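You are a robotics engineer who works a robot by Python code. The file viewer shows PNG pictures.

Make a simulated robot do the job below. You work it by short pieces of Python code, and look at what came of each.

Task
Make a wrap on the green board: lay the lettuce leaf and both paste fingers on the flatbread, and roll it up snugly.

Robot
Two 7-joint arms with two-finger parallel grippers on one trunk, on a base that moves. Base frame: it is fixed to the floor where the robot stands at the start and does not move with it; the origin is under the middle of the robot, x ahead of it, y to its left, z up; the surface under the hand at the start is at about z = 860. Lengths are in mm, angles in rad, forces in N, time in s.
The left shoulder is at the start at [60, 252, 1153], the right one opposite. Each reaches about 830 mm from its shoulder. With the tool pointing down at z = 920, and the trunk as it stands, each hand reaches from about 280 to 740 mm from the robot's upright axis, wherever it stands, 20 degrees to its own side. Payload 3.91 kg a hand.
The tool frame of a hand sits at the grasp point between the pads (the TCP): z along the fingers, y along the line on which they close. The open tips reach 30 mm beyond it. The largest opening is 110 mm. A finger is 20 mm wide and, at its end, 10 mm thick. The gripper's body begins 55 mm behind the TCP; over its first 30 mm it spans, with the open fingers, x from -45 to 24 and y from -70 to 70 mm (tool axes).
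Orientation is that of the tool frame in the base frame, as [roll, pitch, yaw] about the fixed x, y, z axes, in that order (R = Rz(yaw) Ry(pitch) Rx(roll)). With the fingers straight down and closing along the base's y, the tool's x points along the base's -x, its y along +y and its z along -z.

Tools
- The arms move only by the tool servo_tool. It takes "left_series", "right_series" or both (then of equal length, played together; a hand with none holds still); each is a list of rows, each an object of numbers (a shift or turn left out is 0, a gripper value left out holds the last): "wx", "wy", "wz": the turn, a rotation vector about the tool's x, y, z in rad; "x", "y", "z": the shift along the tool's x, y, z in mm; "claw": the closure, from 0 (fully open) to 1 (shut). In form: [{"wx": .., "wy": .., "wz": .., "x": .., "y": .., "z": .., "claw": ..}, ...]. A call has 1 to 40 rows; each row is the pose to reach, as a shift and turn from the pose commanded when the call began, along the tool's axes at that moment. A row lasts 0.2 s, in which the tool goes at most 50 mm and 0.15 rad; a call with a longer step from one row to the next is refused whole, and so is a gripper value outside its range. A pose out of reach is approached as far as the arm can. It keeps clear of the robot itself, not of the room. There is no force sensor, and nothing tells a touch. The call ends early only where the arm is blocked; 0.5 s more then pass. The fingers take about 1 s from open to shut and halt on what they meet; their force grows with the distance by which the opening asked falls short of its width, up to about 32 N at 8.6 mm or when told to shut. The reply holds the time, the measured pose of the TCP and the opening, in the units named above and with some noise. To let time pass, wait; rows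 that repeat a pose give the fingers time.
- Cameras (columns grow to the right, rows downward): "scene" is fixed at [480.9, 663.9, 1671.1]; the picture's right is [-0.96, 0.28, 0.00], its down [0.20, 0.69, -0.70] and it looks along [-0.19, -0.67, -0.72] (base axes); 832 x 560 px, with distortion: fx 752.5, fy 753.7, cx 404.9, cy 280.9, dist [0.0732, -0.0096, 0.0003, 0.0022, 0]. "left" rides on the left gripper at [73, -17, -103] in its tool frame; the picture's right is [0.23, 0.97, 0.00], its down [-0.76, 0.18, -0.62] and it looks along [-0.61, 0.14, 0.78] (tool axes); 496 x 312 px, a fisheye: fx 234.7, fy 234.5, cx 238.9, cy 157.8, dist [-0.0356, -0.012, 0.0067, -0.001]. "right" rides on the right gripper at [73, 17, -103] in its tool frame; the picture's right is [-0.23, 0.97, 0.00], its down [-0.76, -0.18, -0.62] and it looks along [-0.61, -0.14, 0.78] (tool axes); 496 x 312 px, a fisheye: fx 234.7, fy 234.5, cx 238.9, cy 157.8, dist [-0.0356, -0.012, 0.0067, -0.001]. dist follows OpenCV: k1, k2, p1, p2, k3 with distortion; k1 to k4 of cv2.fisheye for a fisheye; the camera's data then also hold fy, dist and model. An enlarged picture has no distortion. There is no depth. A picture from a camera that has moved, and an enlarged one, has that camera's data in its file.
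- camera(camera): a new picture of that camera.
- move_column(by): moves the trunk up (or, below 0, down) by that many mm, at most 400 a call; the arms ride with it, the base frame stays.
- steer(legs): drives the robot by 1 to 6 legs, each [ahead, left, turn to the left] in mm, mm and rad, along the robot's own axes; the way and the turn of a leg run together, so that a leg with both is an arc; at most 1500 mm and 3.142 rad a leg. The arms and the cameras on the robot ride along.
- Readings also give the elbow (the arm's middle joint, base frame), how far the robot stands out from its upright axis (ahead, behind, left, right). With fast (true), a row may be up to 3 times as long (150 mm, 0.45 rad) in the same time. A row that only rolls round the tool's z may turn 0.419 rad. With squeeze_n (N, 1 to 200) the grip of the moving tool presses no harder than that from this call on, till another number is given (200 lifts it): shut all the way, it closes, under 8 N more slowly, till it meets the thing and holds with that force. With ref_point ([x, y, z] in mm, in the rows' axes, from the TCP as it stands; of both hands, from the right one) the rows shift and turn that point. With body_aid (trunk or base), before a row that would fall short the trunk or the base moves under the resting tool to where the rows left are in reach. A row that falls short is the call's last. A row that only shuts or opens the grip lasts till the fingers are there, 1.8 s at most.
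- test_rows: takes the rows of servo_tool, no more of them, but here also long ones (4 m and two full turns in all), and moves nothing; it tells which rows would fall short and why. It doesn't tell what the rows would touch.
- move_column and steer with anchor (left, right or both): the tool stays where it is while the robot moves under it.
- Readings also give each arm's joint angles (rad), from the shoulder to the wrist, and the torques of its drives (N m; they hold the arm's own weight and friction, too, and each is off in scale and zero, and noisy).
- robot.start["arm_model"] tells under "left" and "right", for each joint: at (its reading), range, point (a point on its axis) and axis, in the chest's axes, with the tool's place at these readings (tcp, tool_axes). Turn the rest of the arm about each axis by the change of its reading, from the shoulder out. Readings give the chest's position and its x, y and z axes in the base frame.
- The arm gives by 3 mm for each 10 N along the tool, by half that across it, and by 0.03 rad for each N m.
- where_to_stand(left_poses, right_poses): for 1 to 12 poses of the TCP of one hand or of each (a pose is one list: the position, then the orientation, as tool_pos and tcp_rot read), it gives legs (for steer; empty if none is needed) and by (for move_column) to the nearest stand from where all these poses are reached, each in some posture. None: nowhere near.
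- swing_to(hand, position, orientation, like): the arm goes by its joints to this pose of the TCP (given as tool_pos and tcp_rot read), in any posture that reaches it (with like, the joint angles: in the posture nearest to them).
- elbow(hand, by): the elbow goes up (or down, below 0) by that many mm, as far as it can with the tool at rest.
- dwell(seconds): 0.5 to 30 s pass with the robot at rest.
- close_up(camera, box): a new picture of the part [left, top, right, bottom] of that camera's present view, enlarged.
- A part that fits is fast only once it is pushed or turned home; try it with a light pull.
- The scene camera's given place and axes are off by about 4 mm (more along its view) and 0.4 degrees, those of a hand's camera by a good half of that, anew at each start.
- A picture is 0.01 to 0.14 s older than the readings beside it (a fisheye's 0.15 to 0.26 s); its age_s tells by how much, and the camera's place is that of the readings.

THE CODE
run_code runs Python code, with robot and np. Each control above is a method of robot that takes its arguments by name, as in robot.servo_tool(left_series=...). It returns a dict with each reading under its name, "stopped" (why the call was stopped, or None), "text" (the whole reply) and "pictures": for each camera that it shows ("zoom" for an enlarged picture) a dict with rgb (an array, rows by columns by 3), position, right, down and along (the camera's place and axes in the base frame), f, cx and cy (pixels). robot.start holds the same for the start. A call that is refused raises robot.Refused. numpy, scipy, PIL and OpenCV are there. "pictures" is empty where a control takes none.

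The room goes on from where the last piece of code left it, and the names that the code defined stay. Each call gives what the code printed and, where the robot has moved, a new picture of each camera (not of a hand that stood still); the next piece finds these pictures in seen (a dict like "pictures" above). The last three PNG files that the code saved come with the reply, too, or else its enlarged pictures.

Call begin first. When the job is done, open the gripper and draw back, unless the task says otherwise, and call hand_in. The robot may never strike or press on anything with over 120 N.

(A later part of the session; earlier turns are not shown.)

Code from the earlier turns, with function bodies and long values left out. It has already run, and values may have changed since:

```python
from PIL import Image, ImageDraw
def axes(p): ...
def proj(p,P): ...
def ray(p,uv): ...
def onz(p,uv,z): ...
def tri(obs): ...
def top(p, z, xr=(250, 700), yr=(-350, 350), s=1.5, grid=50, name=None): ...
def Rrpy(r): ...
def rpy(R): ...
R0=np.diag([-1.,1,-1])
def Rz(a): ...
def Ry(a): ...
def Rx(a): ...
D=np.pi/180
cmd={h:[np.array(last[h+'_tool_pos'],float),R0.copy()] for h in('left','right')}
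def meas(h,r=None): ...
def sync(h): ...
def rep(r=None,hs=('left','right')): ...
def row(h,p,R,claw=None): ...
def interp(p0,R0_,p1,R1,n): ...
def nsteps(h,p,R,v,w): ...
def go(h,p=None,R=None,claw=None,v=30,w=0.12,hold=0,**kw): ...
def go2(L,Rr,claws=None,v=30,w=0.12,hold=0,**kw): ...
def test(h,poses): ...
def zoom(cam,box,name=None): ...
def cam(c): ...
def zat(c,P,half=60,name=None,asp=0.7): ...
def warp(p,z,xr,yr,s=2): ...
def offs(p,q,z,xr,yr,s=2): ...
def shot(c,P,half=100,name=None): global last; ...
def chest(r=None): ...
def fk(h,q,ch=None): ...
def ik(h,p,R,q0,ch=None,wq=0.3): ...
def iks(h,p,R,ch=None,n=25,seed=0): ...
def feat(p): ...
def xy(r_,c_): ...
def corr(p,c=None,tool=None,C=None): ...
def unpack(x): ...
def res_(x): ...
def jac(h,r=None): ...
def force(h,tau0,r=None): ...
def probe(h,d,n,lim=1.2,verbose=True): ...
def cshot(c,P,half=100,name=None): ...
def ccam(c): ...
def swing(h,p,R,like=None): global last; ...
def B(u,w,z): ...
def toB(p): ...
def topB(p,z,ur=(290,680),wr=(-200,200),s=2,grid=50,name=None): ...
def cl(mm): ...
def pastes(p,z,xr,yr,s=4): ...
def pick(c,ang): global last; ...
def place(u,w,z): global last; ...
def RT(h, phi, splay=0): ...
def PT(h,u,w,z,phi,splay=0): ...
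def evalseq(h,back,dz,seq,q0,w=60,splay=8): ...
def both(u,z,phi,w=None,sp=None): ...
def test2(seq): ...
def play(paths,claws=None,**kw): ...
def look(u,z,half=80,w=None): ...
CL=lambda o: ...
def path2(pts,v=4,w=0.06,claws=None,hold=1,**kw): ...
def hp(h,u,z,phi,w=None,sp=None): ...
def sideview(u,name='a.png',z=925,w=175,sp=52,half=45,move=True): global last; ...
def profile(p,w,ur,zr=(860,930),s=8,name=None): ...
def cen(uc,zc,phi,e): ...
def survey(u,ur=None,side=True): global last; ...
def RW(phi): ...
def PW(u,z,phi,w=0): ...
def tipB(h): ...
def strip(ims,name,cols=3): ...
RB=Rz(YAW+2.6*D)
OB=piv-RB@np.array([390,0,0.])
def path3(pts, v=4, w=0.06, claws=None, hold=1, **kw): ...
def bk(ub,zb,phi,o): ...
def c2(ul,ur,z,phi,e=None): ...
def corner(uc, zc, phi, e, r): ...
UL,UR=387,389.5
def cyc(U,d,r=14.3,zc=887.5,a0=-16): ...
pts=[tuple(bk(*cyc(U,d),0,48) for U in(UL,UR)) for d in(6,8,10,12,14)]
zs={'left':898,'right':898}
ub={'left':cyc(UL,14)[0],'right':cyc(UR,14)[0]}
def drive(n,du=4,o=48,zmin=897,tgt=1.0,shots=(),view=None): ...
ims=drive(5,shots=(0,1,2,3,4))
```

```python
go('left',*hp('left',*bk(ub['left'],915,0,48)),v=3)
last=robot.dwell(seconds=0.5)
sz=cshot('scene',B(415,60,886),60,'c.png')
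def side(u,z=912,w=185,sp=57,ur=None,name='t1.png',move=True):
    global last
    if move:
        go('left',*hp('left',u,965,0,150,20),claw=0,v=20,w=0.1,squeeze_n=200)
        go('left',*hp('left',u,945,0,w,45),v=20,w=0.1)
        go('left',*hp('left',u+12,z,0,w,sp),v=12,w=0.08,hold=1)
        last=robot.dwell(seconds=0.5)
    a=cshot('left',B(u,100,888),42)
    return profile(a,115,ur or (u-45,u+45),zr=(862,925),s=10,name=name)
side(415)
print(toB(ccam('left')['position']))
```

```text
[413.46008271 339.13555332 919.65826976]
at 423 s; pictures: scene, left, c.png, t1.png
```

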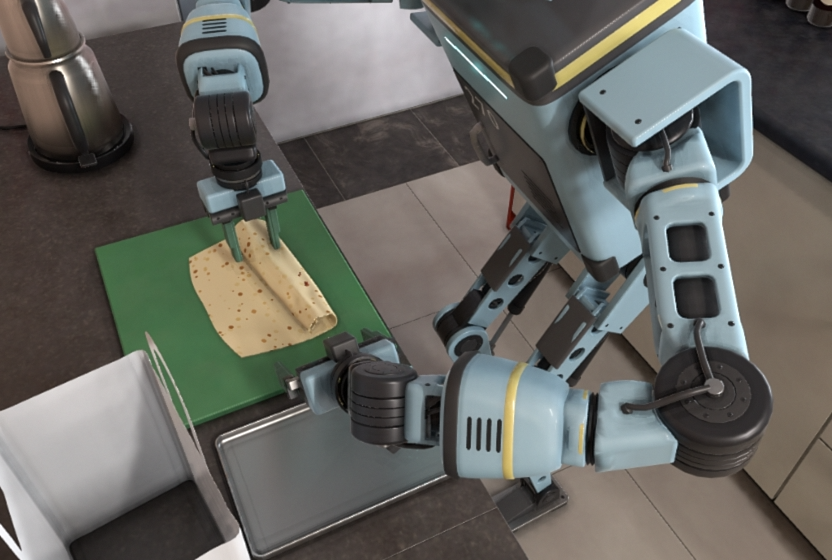

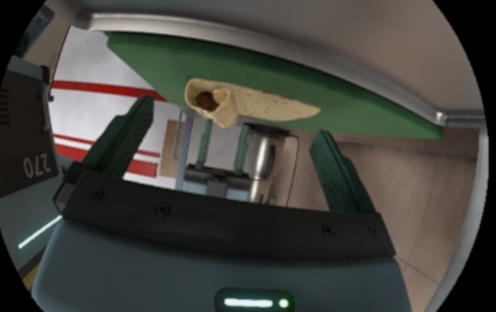

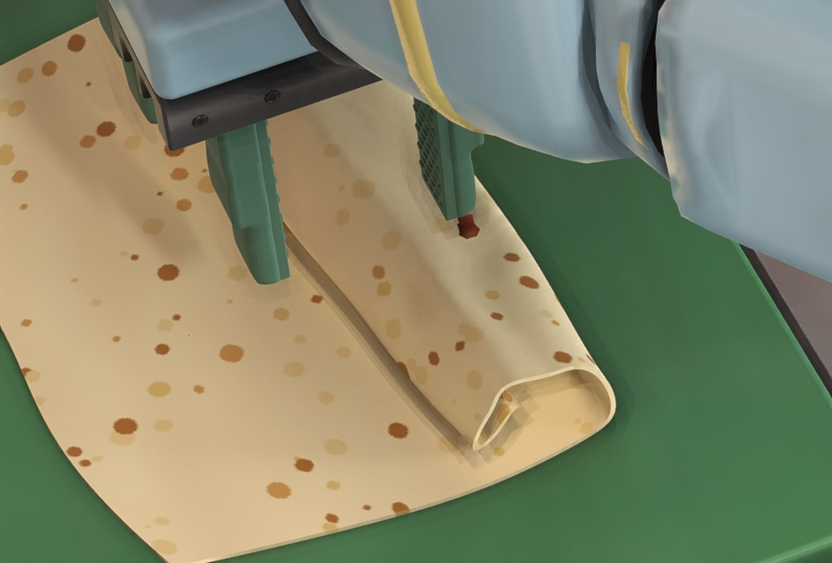

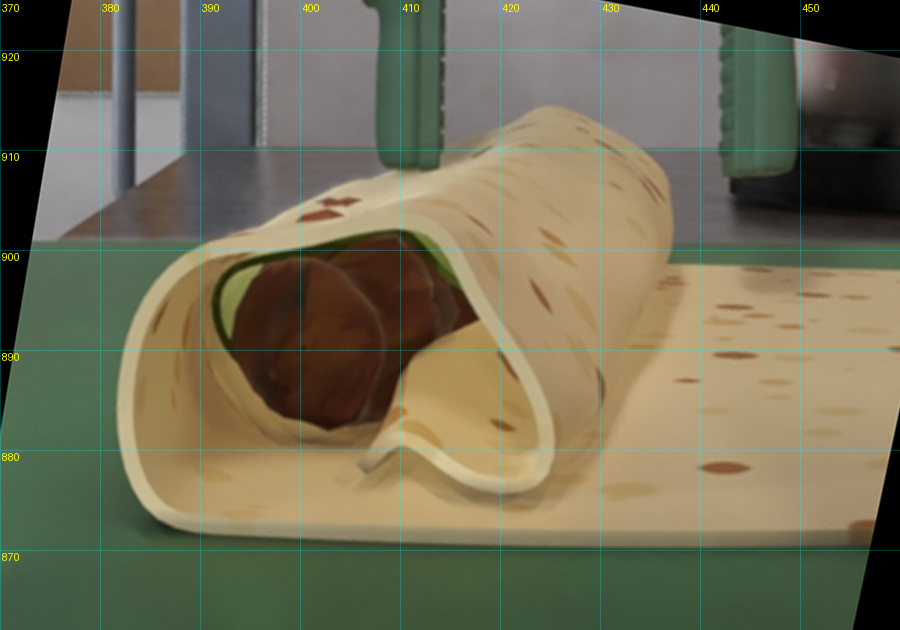

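```python
go('right',*hp('right',*bk(ub['right'],915,0,48)),v=3)
go('right',*hp('right',425,975,0,30,0),v=15,claw=0,hold=2)
last=robot.dwell(seconds=0.5)
b=cshot('right',B(425,-15,890),115)
def rside(u,z=912,w=185,sp=57,ur=None,name='t3.png',move=True):
    global last
    if move:
        go('right',*hp('right',u,965,0,150,20),claw=0,v=20,w=0.1,squeeze_n=200)
        go('right',*hp('right',u,945,0,w,45),v=20,w=0.1)
        go('right',*hp('right',u+12,z,0,w,sp),v=12,w=0.08,hold=1)
        last=robot.dwell(seconds=0.5)
    a=cshot('right',B(u,-100,888),42)
    return profile(a,-115,ur or (u-45,u+45),zr=(862,925),s=10,name=name)
print(test('right',[hp('right',425,965,0,150,20),hp('right',425,945,0,185,45),hp('right',437,912,0,185,57)]))
I2=rside(425,name=None)
I1=side(415,move=False,name=None)
strip([I1,I2],'t1.png',1)
sz=cshot('scene',B(440,10,880),100,'c.png')
I=[np.array(topB(b,890,ur=(365,480),wr=(-140,140),s=3.5,grid=20)),np.array(topB(sz,874,ur=(365,550),wr=(-140,140),s=3.5,grid=20))]
Image.fromarray(np.vstack(I)).save('t2.png')
```

```text
every row is in reach
at 432 s; pictures: scene, right, t1.png, c.png, t2.png
```

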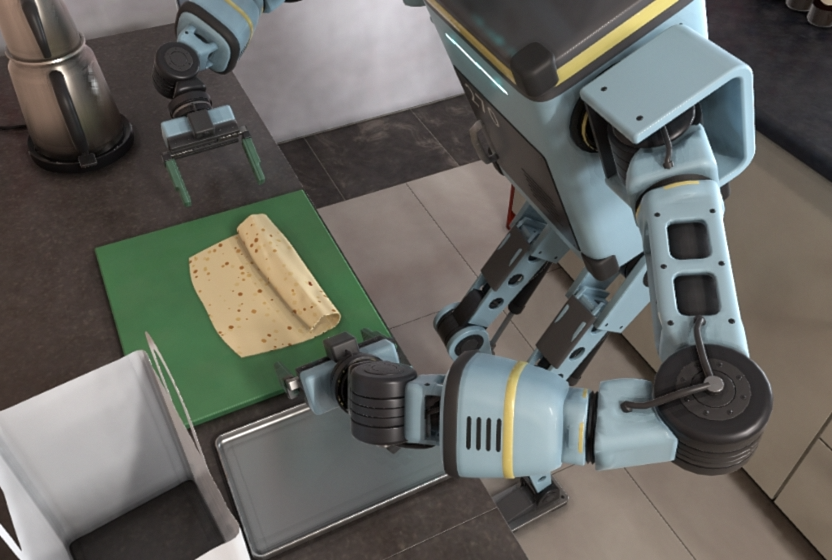

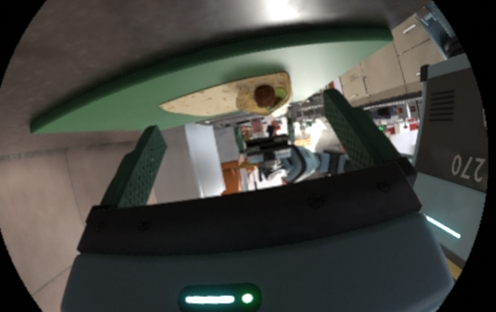

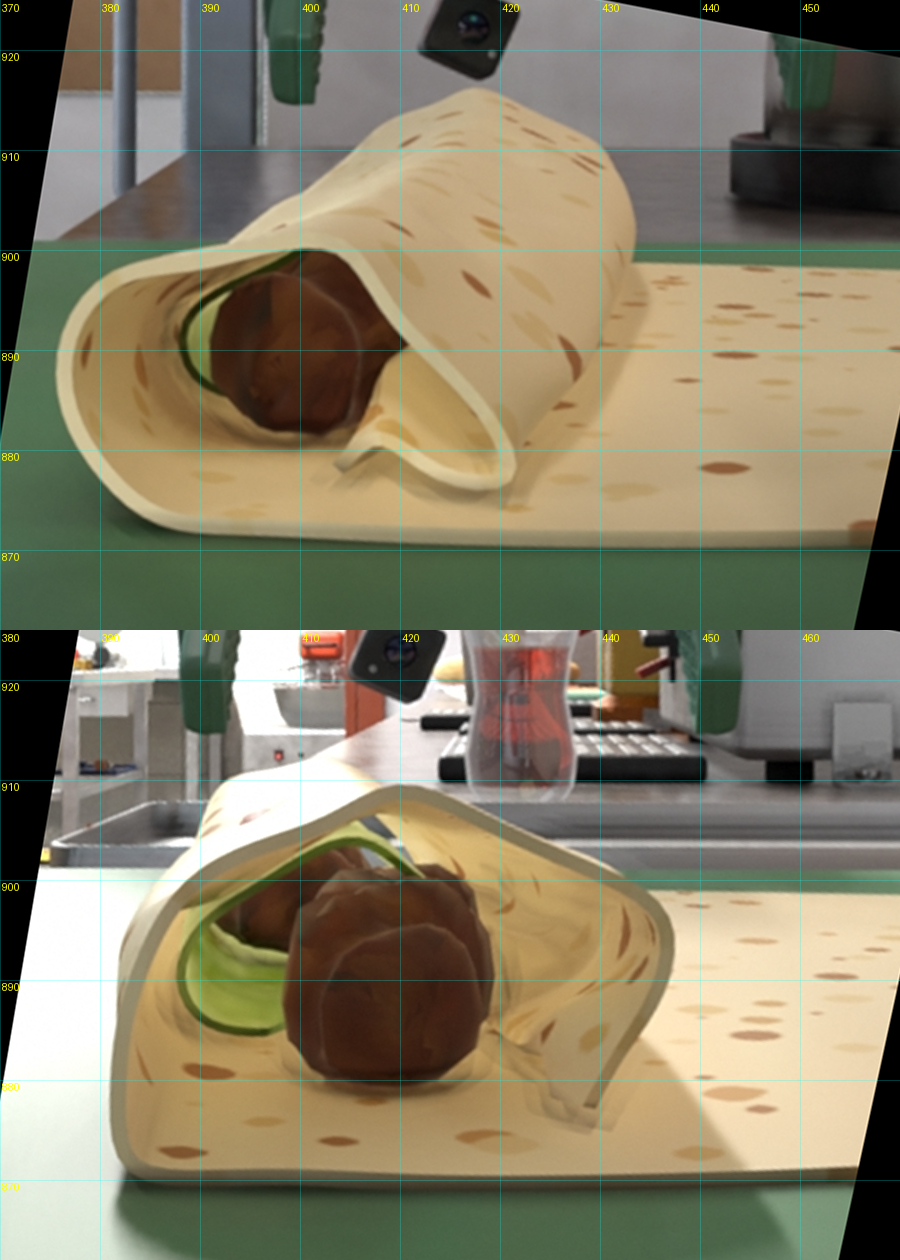

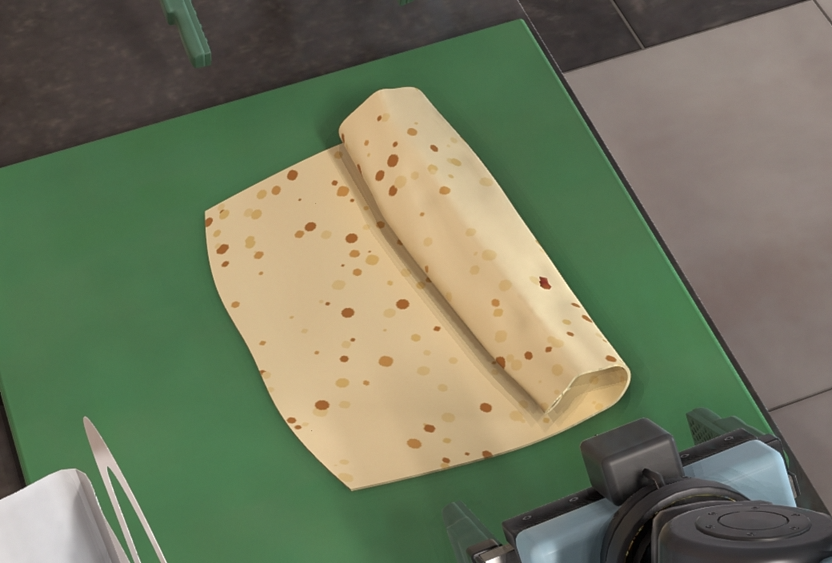

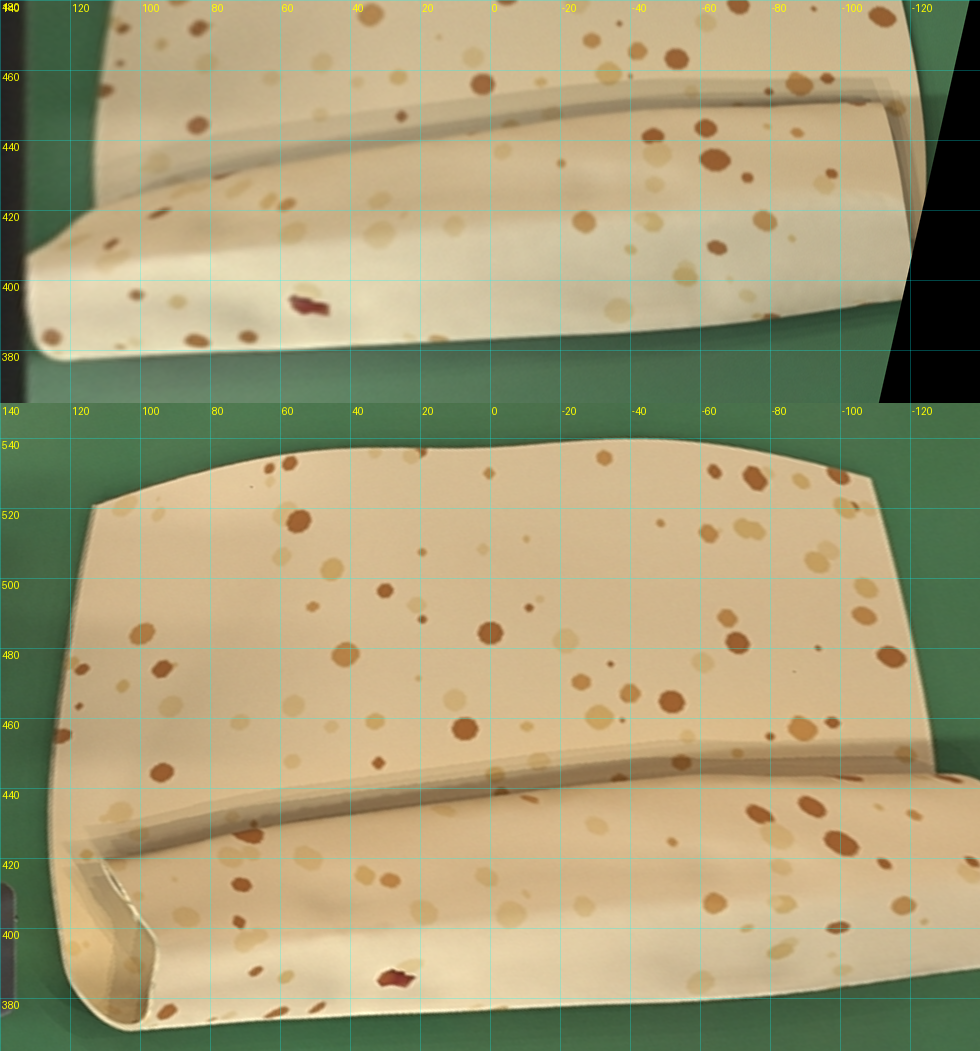

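```python
def RS(phi,yaw=0): return RB@Rz(yaw*D)@Ry(-phi*D)@Rz(np.pi)@R0
def PS(uc,zc,h,l,phi,w,yaw=0):
    # flat of the fingers touches a roll centred (uc,zc), support distance h, l mm behind the tips
    R=RS(phi,yaw); c=B(uc,w,zc)
    return c+(h+10)*R[:,0]+(l-30)*R[:,2],R
print((RB.T@RS(70)).round(2))
go('right',*hp('right',425,965,0,160,25),v=15,w=0.08)
go('right',*hp('right',420,1000,0,80,0),v=20,w=0.1,claw=1.0,squeeze_n=20)
go('right',*PW(420,1000,0,-40),w=0.14)
for yaw in(0,15):
    print(yaw,test('right',[PS(402,960,14,4,40,0,yaw),PS(402,920,14,4,70,45,yaw),PS(402,886,14,4,70,45,yaw),PS(444,886,14,46,70,45,yaw)]))
```

```text
[[ 0.34 -0.    0.94]
 [-0.   -1.    0.  ]
 [ 0.94 -0.   -0.34]]
0 every row is in reach
15 every row is in reach
at 438 s; pictures: scene, right
```

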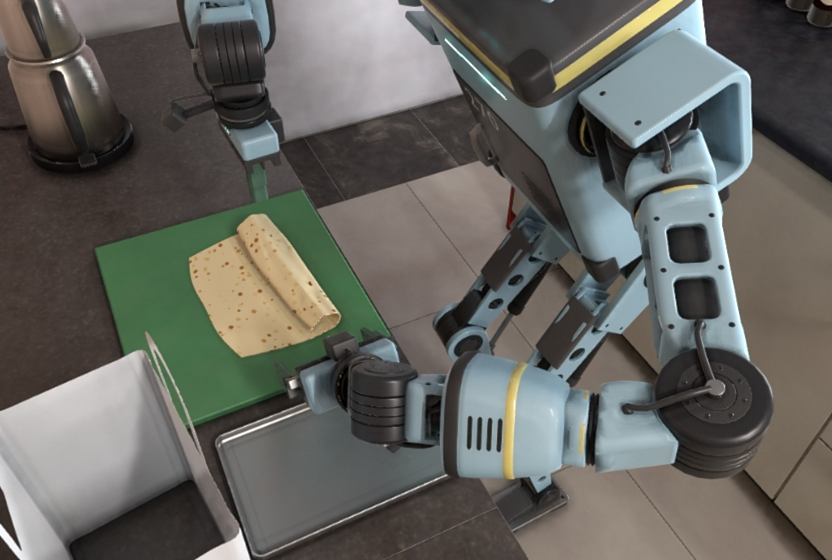

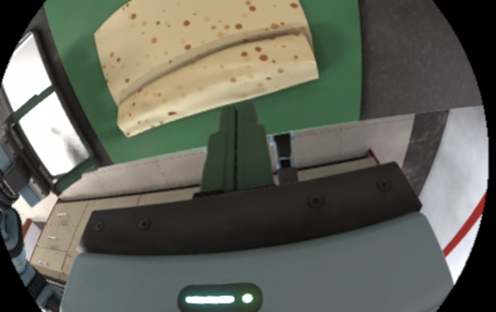

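```python
def wmom(h,r=None):
    r=r or last
    J=jac(h,r); A=J[3:,4:7]
    return np.linalg.lstsq(A.T,np.array(r[h+'_joint torques'])[4:7],rcond=None)[0]
go('right',*PS(402,960,14,4,45,10),v=20,w=0.1)
go('right',*PS(402,935,14,4,70,43),v=15,w=0.1)
go('right',*PS(402,908,14,4,70,43),v=8,hold=1)
rep(hs=['right'])
print(toB(fk('right',last['right_joint angles'])[2][3]).round(0),toB(fk('right',last['right_joint angles'])[2][5]).round(0))
for dz in(906,904,902,904,906):
    go('right',*PS(402,dz,14,4,70,43),v=8)
    print((RB.T@wmom('right')).round(3),last['right_joint torques'][4:],(meas('right')[0]-cmd['right'][0]).round(1))
a=cshot('left',B(390,60,900),90,'a.png')
sz=cshot('scene',B(330,10,900),130,'c.png')
```

```text
right pos [ 408.1 -108.   939.1] err [ 1.4  0.4 -0.3] rerr [-0.001  0.005  0.004] open 0.1 q [ 2.19 -0.14 -2.16  2.09  0.49 -1.81 -0.76]
[ 327. -177. 1186.] [ 208.   42. 1005.]
[ 0.024 -0.856 -0.034] [-0.56, -0.64, 0.03] [ 0.5 -0.5  0.7]
[ 0.021 -0.859  0.017] [-0.59, -0.61, 0.01] [ 1.  -0.9  0.8]
[ 0.002 -0.861 -0.001] [-0.57, -0.63, 0.0] [0.4 0.3 1.3]
[-0.093 -0.786 -0.117] [-0.41, -0.67, -0.05] [ 1.4 -0.1  0.2]
[-0.04  -0.758 -0.061] [-0.45, -0.6, -0.02] [ 0.4 -0.4 -0.5]
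at 445 s; pictures: scene, right, a.png, c.png
```

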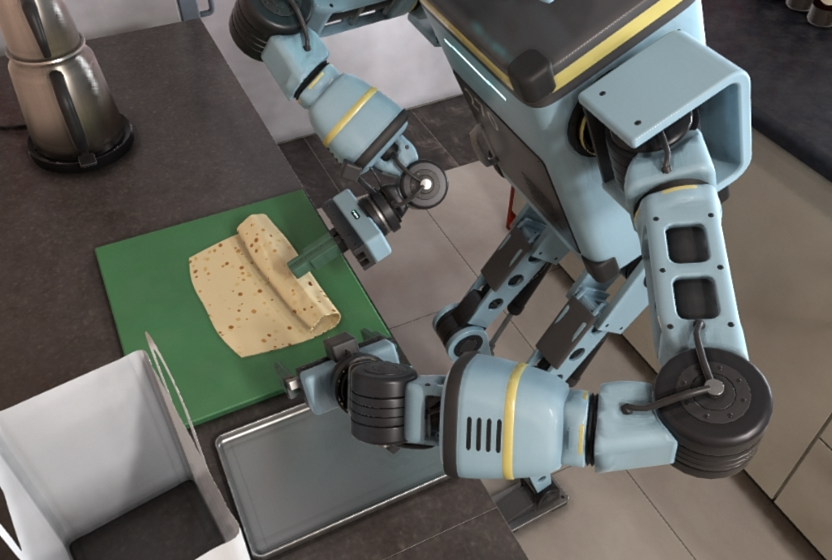

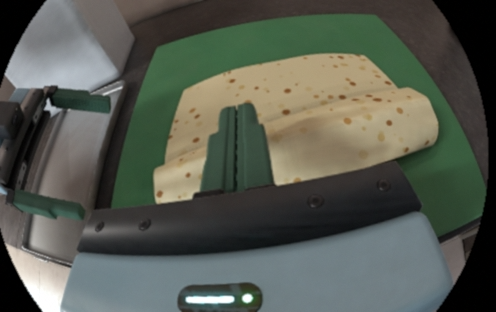

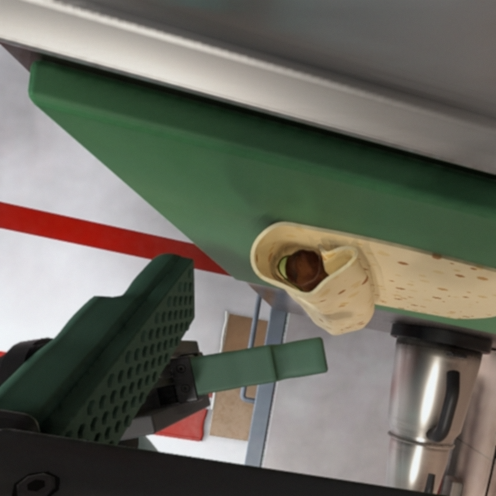

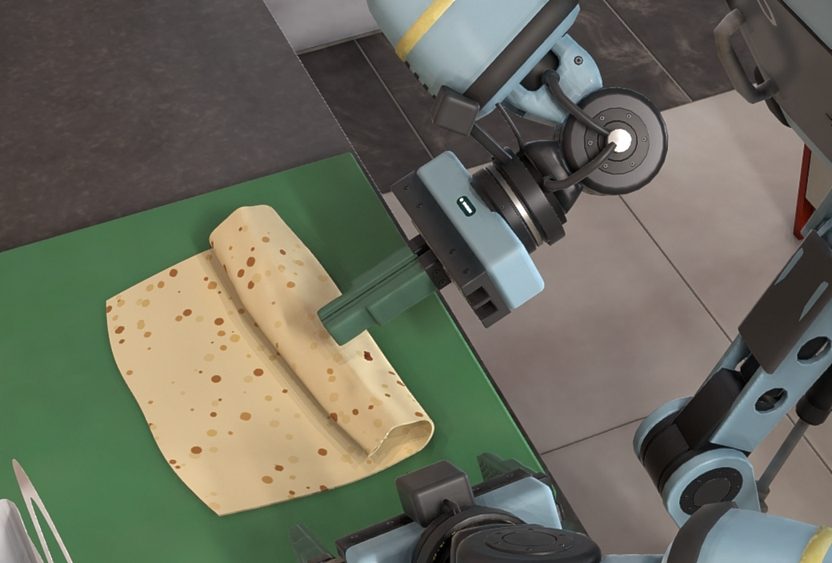

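```python
M0={'right':-0.81}
def fz(h,l): return ((RB.T@wmom(h))[1]-M0[h])/((220-l)/1000)
st=dict(uc=402.,zc=885.,h=24.,l=4.,phi=70,w=43)
def sgo(h='right',v=6): go(h,*PS(st['uc'],st['zc'],st['h'],st['l'],st['phi'],st['w'],st.get('yaw',0)),v=v)
def touch(F=3,h='right',hmin=9):
    while st['h']>hmin:
        sgo(h);f=fz(h,st['l'])
        print('h',round(st['h'],1),'F',round(f,1),end=' | ')
        if f>F-0.8: break
        st['h']-=1.5 if f<0.5 else 0.7
    print()
def stroke(n,d=3,F=3,h='right',shots=(),camh='left',ur=(375,465),hmin=9.5):
    ims=[]
    for i in range(n):
        st['uc']+=d;st['l']+=d;sgo(h,v=8);f=fz(h,st['l'])
        p,R=meas(h); hm=(p-B(st['uc'],st['w'],st['zc']))@R[:,0]-10
        print(f"uc {st['uc']:.0f} h {st['h']:.1f} hm {hm:.1f} F {f:.1f}")
        st['h']=max(hmin,st['h']+np.clip(0.3*(f-F),-0.9,2.0))
        if i in shots:
            sg=1 if camh=='left' else -1
            a=cshot(camh,B((ur[0]+ur[1])/2,sg*100,888),44);ims.append(profile(a,sg*115,ur,zr=(865,922),s=6))
    return ims
touch()
ims=stroke(8,shots=(0,3,5,7))
strip(ims,'t1.png',2)
```

```text
h 24.0 F 0.0 | h 22.5 F -0.4 | h 21.0 F -0.3 | h 19.5 F -0.1 | h 18.0 F -0.2 | h 16.5 F -0.4 | h 15.0 F -0.1 | h 13.5 F 0.1 | h 12.0 F 2.0 | h 11.3 F 3.1 | 
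uc 405 h 11.3 hm 13.6 F 3.8
uc 408 h 11.5 hm 14.4 F 3.0
uc 411 h 11.5 hm 12.3 F 4.3
uc 414 h 11.9 hm 13.5 F 2.3
uc 417 h 11.7 hm 12.7 F 2.1
uc 420 h 11.4 hm 12.2 F 1.8
uc 423 h 11.1 hm 14.0 F 3.8
uc 426 h 11.3 hm 12.1 F 2.0
at 456 s; pictures: scene, right, t1.png
```

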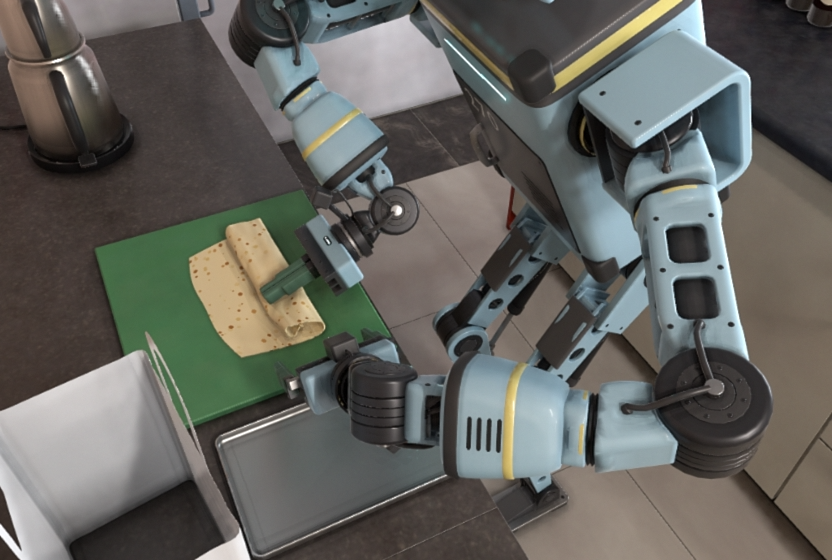

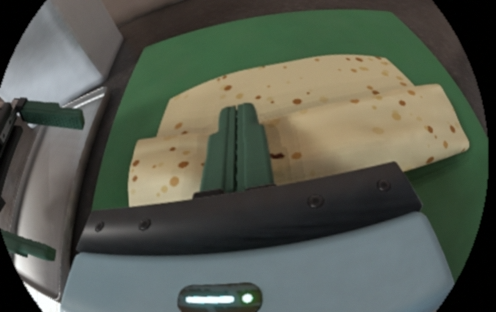

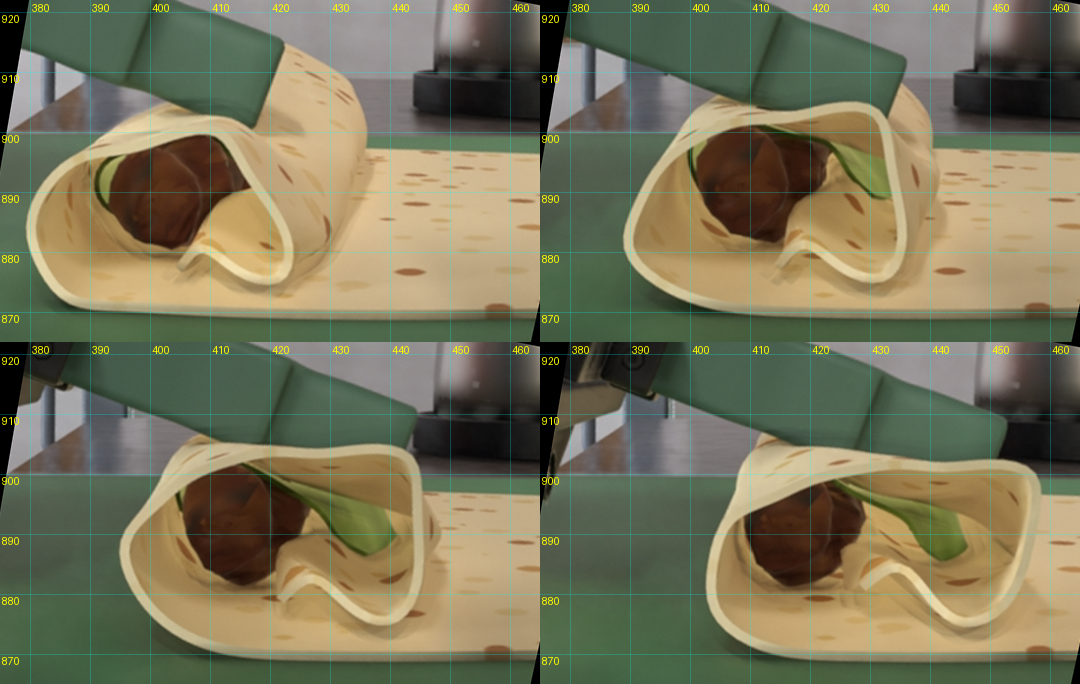

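```python
ims=stroke(9,d=-3,F=1.5,shots=(2,5,8))
st['h']+=14;sgo(v=3)
last=robot.dwell(seconds=0.6)
a=cshot('left',B(420,100,888),44);ims.append(profile(a,115,(375,465),zr=(865,922),s=6))
strip(ims,'t1.png',2)
go('right',*PS(402,960,14,4,45,10),v=15,w=0.1)
go('right',*PW(392,980,0,0),v=15,w=0.1,claw=0,hold=3,squeeze_n=200)
last=robot.dwell(seconds=0.5)
b=cshot('right',B(415,0,888),140)
sz=cshot('scene',B(425,10,885),85,'c.png')
topB(b,890,ur=(360,480),wr=(-140,140),s=4,grid=20,name='t2.png')
```

```text
uc 423 h 11.0 hm 12.5 F 1.6
uc 420 h 11.1 hm 12.0 F 0.9
uc 417 h 10.9 hm 11.6 F 2.4
uc 414 h 11.2 hm 11.3 F 2.3
uc 411 h 11.4 hm 12.9 F 2.9
uc 408 h 11.8 hm 12.3 F 0.6
uc 405 h 11.5 hm 14.1 F 0.0
uc 402 h 11.1 hm 12.2 F 1.1
uc 399 h 11.0 hm 10.6 F 0.6
at 468 s; pictures: scene, right, t1.png, c.png, t2.png
```

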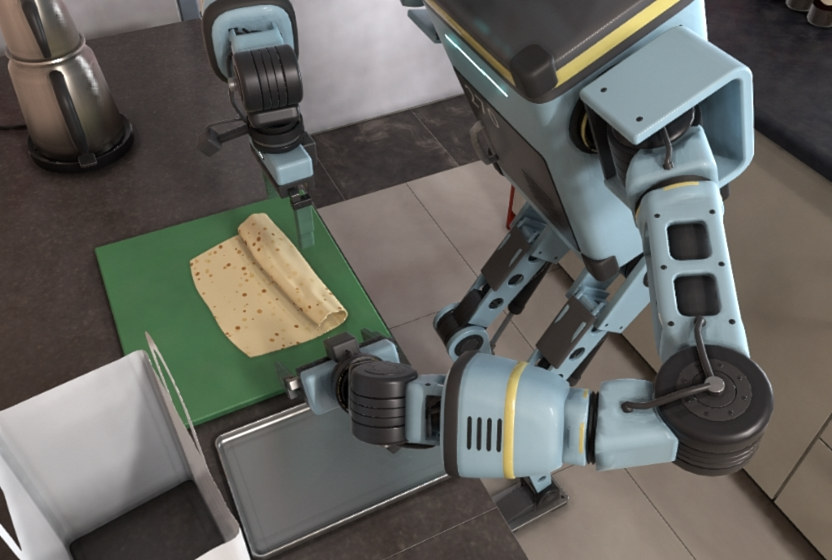

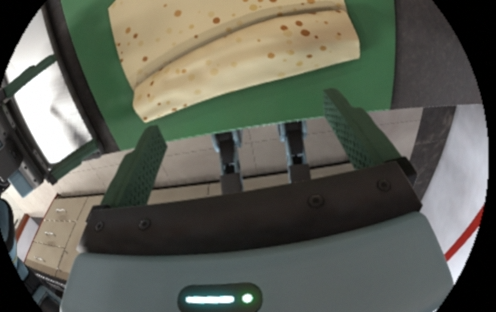

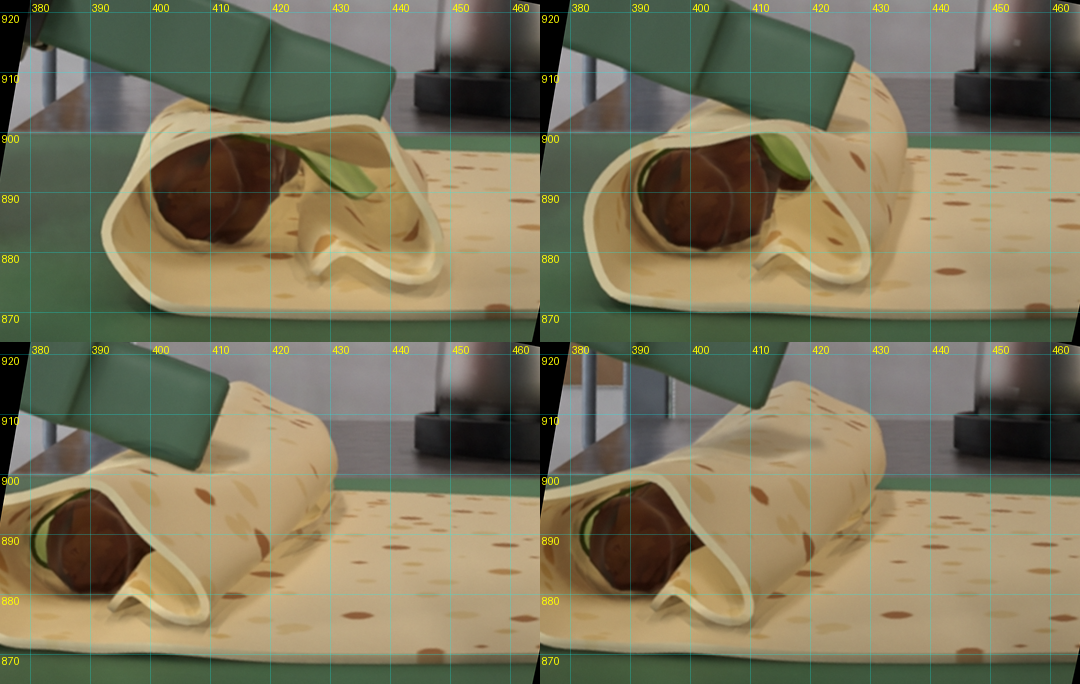

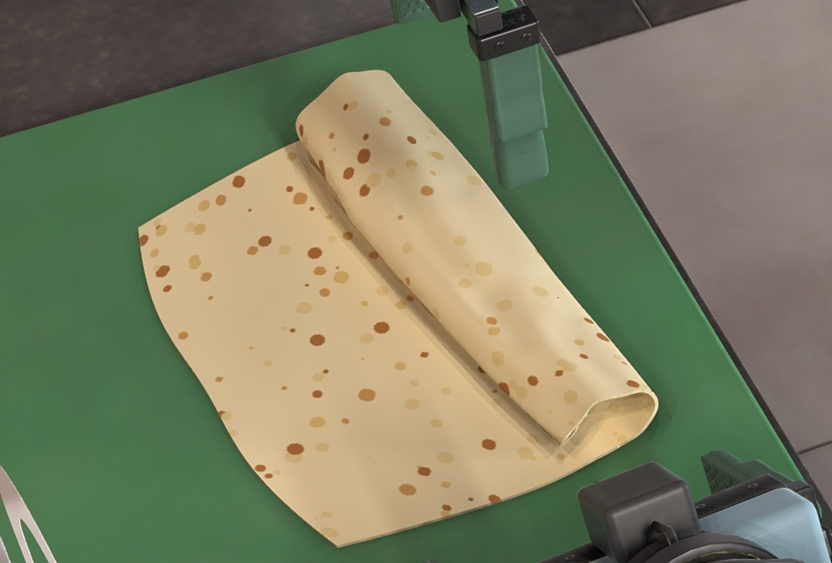

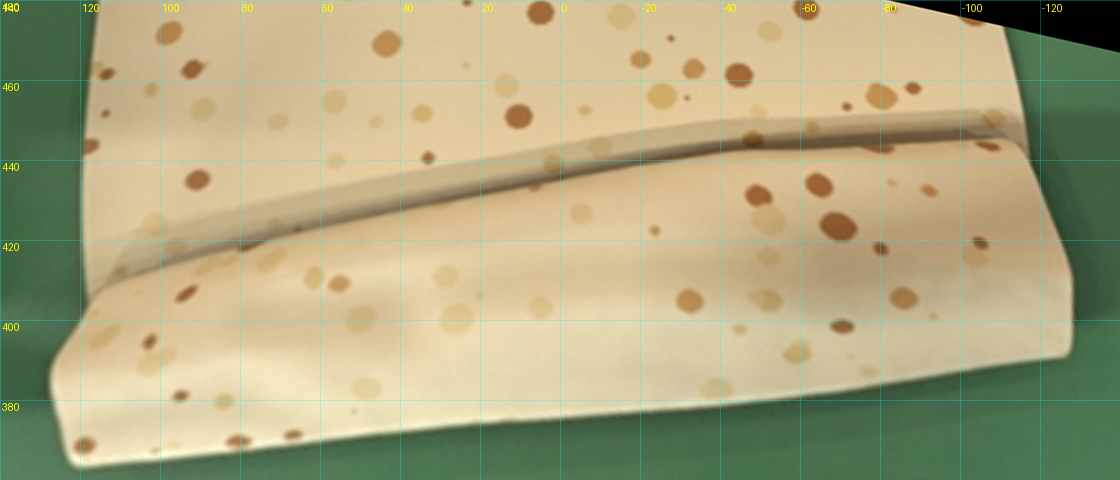

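```python
go('right',*hp('right',410,990,0,130,0),w=0.14,v=25)
I=rside(412,name='t1.png')
go('left',*hp('left',415,965,0,160,25),v=15,w=0.08)
go('left',*hp('left',410,1000,0,80,0),v=20,w=0.1,claw=1.0,squeeze_n=20)
go('left',*PW(410,1000,0,30),w=0.14)
print(test('left',[PS(412,960,14,26,45,-10),PS(412,925,14,26,70,-45),PS(412,887,14,26,70,-45),PS(385,887,14,0,70,-45)]))
rep()
```

```text
every row is in reach
left pos [ 434.5 -117.2 1028.5] err [ 1.4 -1.  -1.5] rerr [-0.002  0.001 -0.002] open 0.0 q [ 2.15  0.32 -1.52  1.73  1.71 -1.64 -1.68]
right pos [ 497.7 -348.4  927.7] err [ 1.4 -0.1 -0.6] rerr [-0.001  0.002 -0.002] open 109.6 q [ 1.73  1.08 -1.54  1.73  2.4  -0.94 -1.39]
at 482 s; pictures: scene, right, left, t1.png
```

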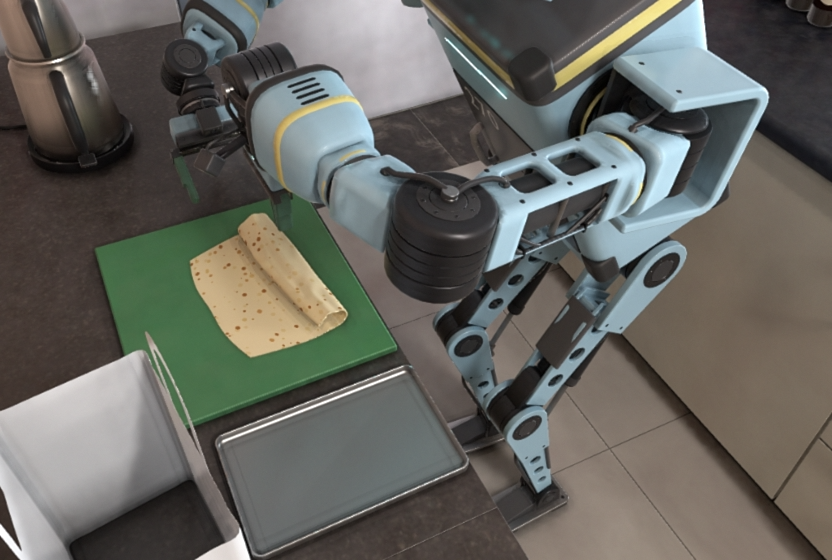

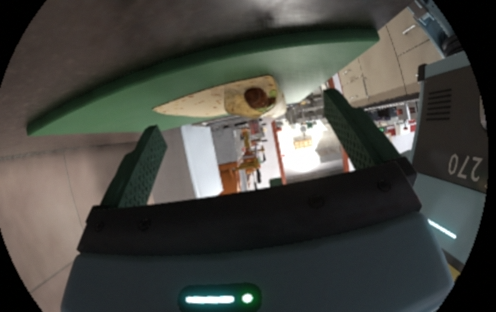

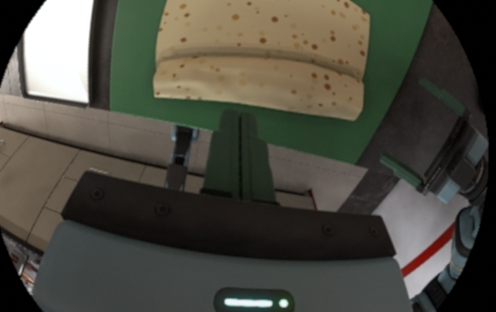

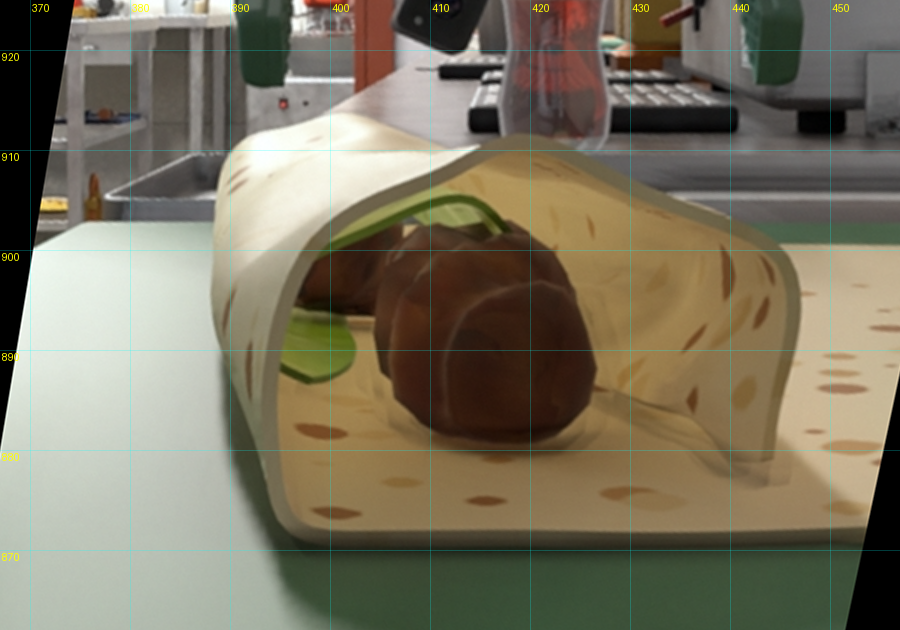

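```python
rep()
print(st, M0)
```

```text
left pos [ 434.5 -117.2 1028.5] err [ 1.4 -1.  -1.5] rerr [-0.002  0.001 -0.002] open 0.0 q [ 2.15  0.32 -1.52  1.73  1.71 -1.64 -1.68]
right pos [ 497.7 -348.4  927.7] err [ 1.4 -0.1 -0.6] rerr [-0.001  0.002 -0.002] open 109.6 q [ 1.73  1.08 -1.54  1.73  2.4  -0.94 -1.39]
{'uc': 399.0, 'zc': 885.0, 'h': np.float64(24.6898734444263), 'l': 1.0, 'phi': 70, 'w': 43} {'right': -0.81}
at 482 s; pictures: none, as the robot has not moved
```

```python
a=cshot('scene',B(450,0,880),220,'t1.png')
topB(a,875,ur=(300,680),wr=(-200,200),s=2,name='t2.png')
rside(412,move=False,name='t3.png')
print(OB,RB)
```

```text
[  38.08084866 -230.06154896    0.        ] [[ 0.97850899 -0.20620419  0.        ]
 [ 0.20620419  0.97850899  0.        ]
 [ 0.          0.          1.        ]]
at 482 s; pictures: t1.png, t2.png, t3.png
```

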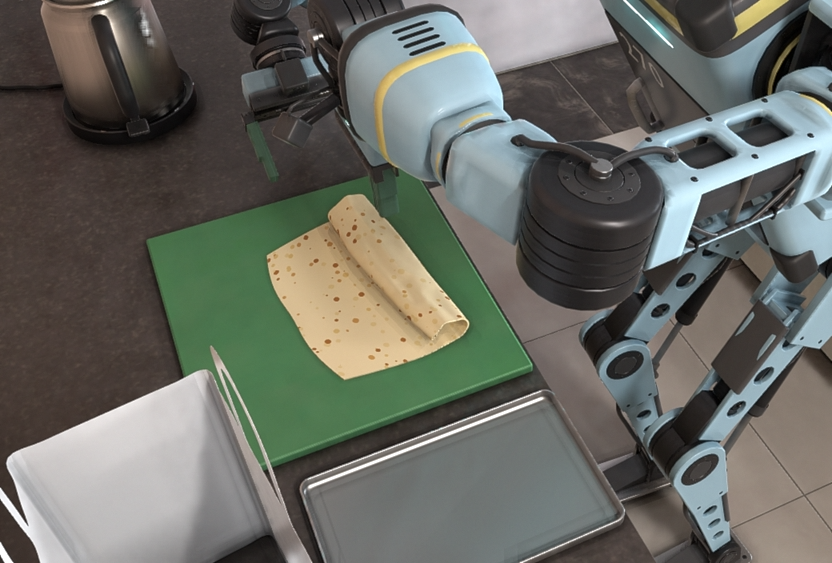

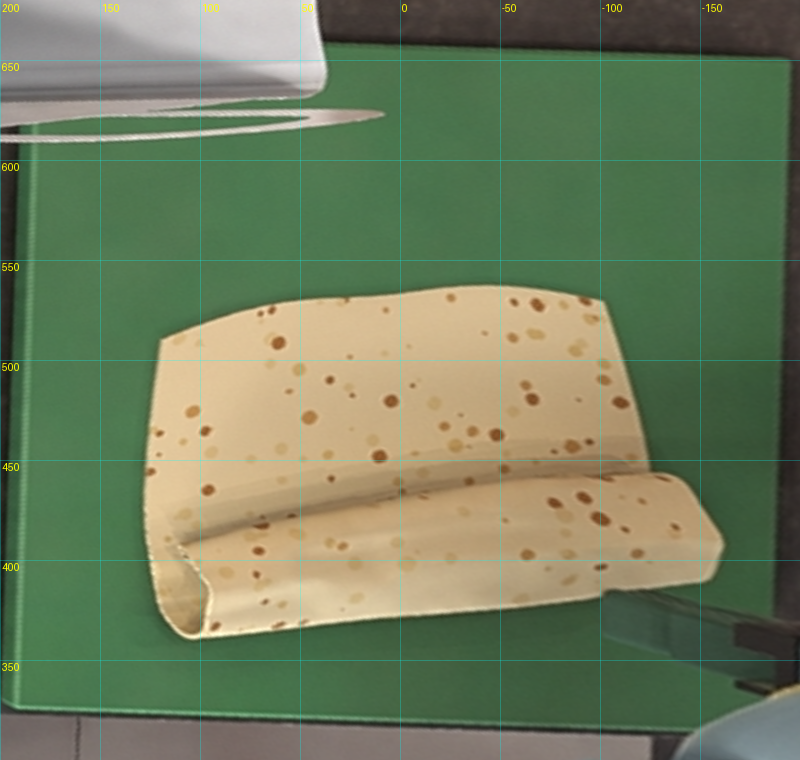

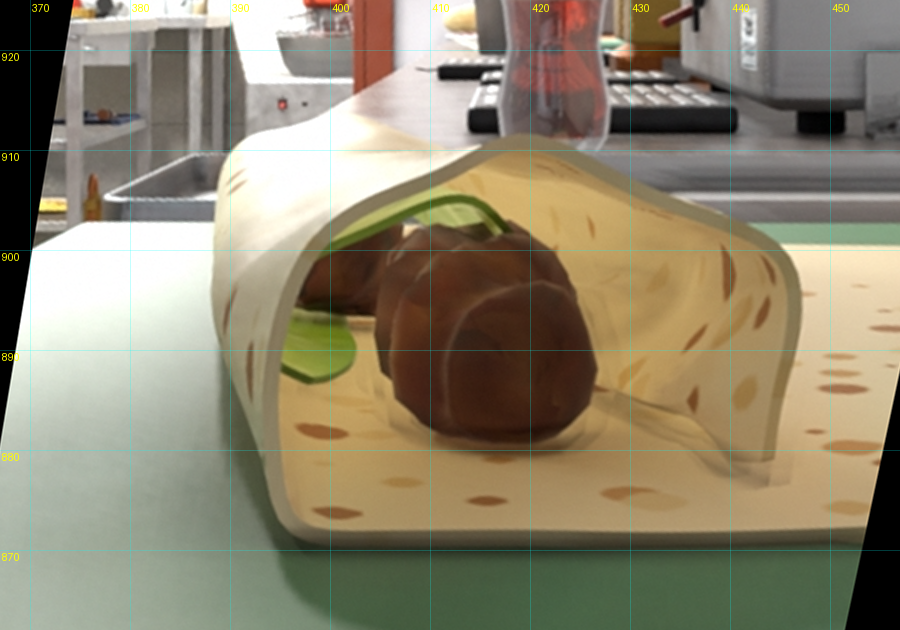

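```python
import time
for j in robot.start['arm_model']['left'].get('joints',[]) if isinstance(robot.start['arm_model']['left'],dict) else []: print(j.get('range'))
go('left',*PS(412,960,14,22,45,-10),v=20,w=0.1)
go('left',*PS(412,925,14,22,70,-45),v=15,w=0.1,hold=1)
last=robot.dwell(seconds=0.5)
ms=[]
for z in (920,915,910):
    go('left',*PS(414,z,14,22,70,-45),v=5,hold=1); ms.append((RB.T@wmom('left'))[1])
print(ms); M0['left']=float(np.mean(ms))
rep()
a=cshot('right',B(412,-100,892),50); profile(a,-115,(365,460),zr=(862,935),s=9,name='t3.png')
```

```text
[np.float64(-0.7619601399391746), np.float64(-0.783238916316628), np.float64(-0.8037520278770689)]
left pos [ 453.3 -189.5  935.1] err [ 0.2 -0.9 -0.2] rerr [-0.003 -0.001 -0.004] open 0.0 q [ 2.07 -0.1  -2.11  1.95  0.44 -1.82 -0.86]
right pos [ 497.8 -348.5  927.6] err [ 1.5 -0.2 -0.7] rerr [-0.001  0.002 -0.002] open 109.6 q [ 1.72  1.07 -1.55  1.72  2.4  -0.94 -1.4 ]
at 488 s; pictures: scene, left, t3.png
```

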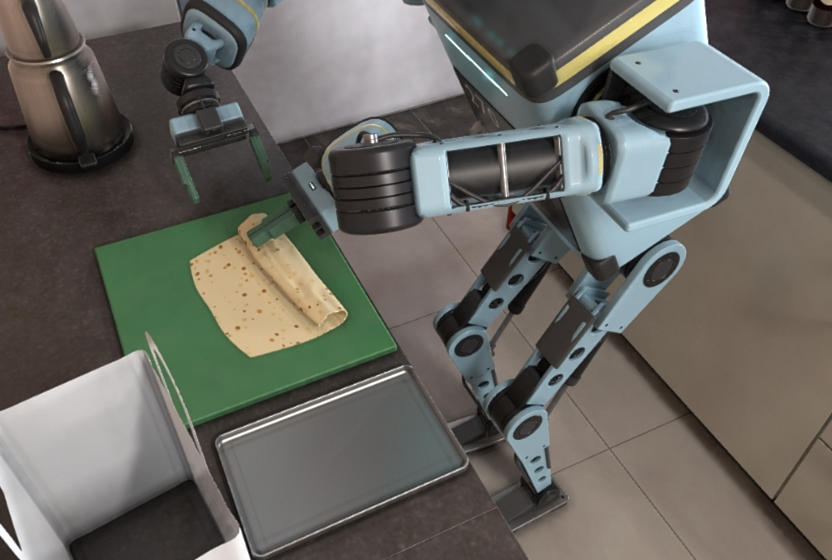

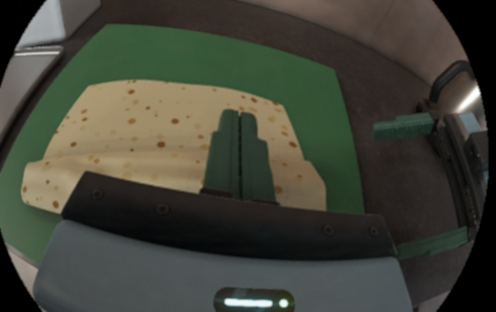

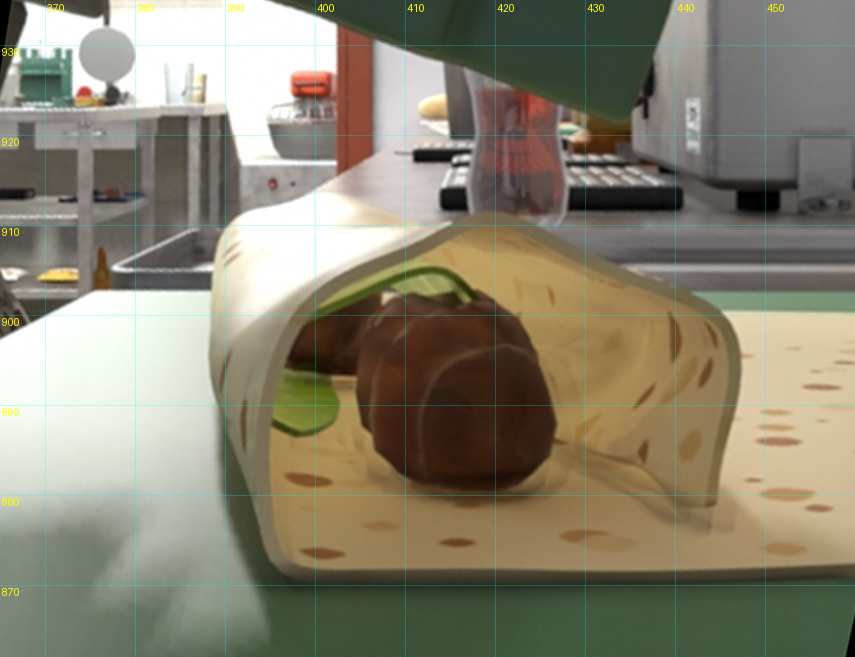

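```python
st=dict(uc=413.,zc=885.,h=26.,l=23.,phi=70,w=-45)
touch(2.0,'left',hmin=12)
a=cshot('right',B(412,-100,892),50); im0=profile(a,-115,(365,460),zr=(865,922),s=6)
def strokeR(n,d,F,h,camh,shots,ur,hmin=9.5):
    ims=[]
    for i in range(n):
        st['uc']+=d;st['l']+=d;sgo(h,v=8);f=fz(h,st['l'])
        p,R=meas(h); hm=(p-B(st['uc'],st['w'],st['zc']))@R[:,0]-10
        print(f"uc {st['uc']:.0f} l {st['l']:.0f} h {st['h']:.1f} hm {hm:.1f} F {f:.1f}")
        st['h']=max(hmin,st['h']+np.clip(0.3*(f-F),-0.9,2.0))
        if i in shots:
            sg=1 if camh=='left' else -1
            a=cshot(camh,B((ur[0]+ur[1])/2,sg*100,888),50);ims.append(profile(a,sg*115,ur,zr=(865,922),s=6))
    return ims
ims=strokeR(7,-3,2.0,'left','right',(1,3,6),(365,460))
strip([im0]+ims,'t3.png',2)
```

```text
h 26.0 F 0.4 | h 24.5 F 0.3 | h 23.0 F -0.3 | h 21.5 F 0.3 | h 20.0 F 0.1 | h 18.5 F -0.0 | h 17.0 F -0.2 | h 15.5 F 0.2 | h 14.0 F 0.0 | h 12.5 F 1.3 | 
uc 410 l 20 h 12.5 hm 13.6 F 1.3
uc 407 l 17 h 12.3 hm 14.1 F 2.4
uc 404 l 14 h 12.4 hm 13.9 F 1.0
uc 401 l 11 h 12.1 hm 13.7 F 0.6
uc 398 l 8 h 11.7 hm 13.7 F 1.0
uc 395 l 5 h 11.4 hm 12.0 F 1.2
uc 392 l 2 h 11.2 hm 10.7 F 0.7
at 498 s; pictures: scene, left, t3.png
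```

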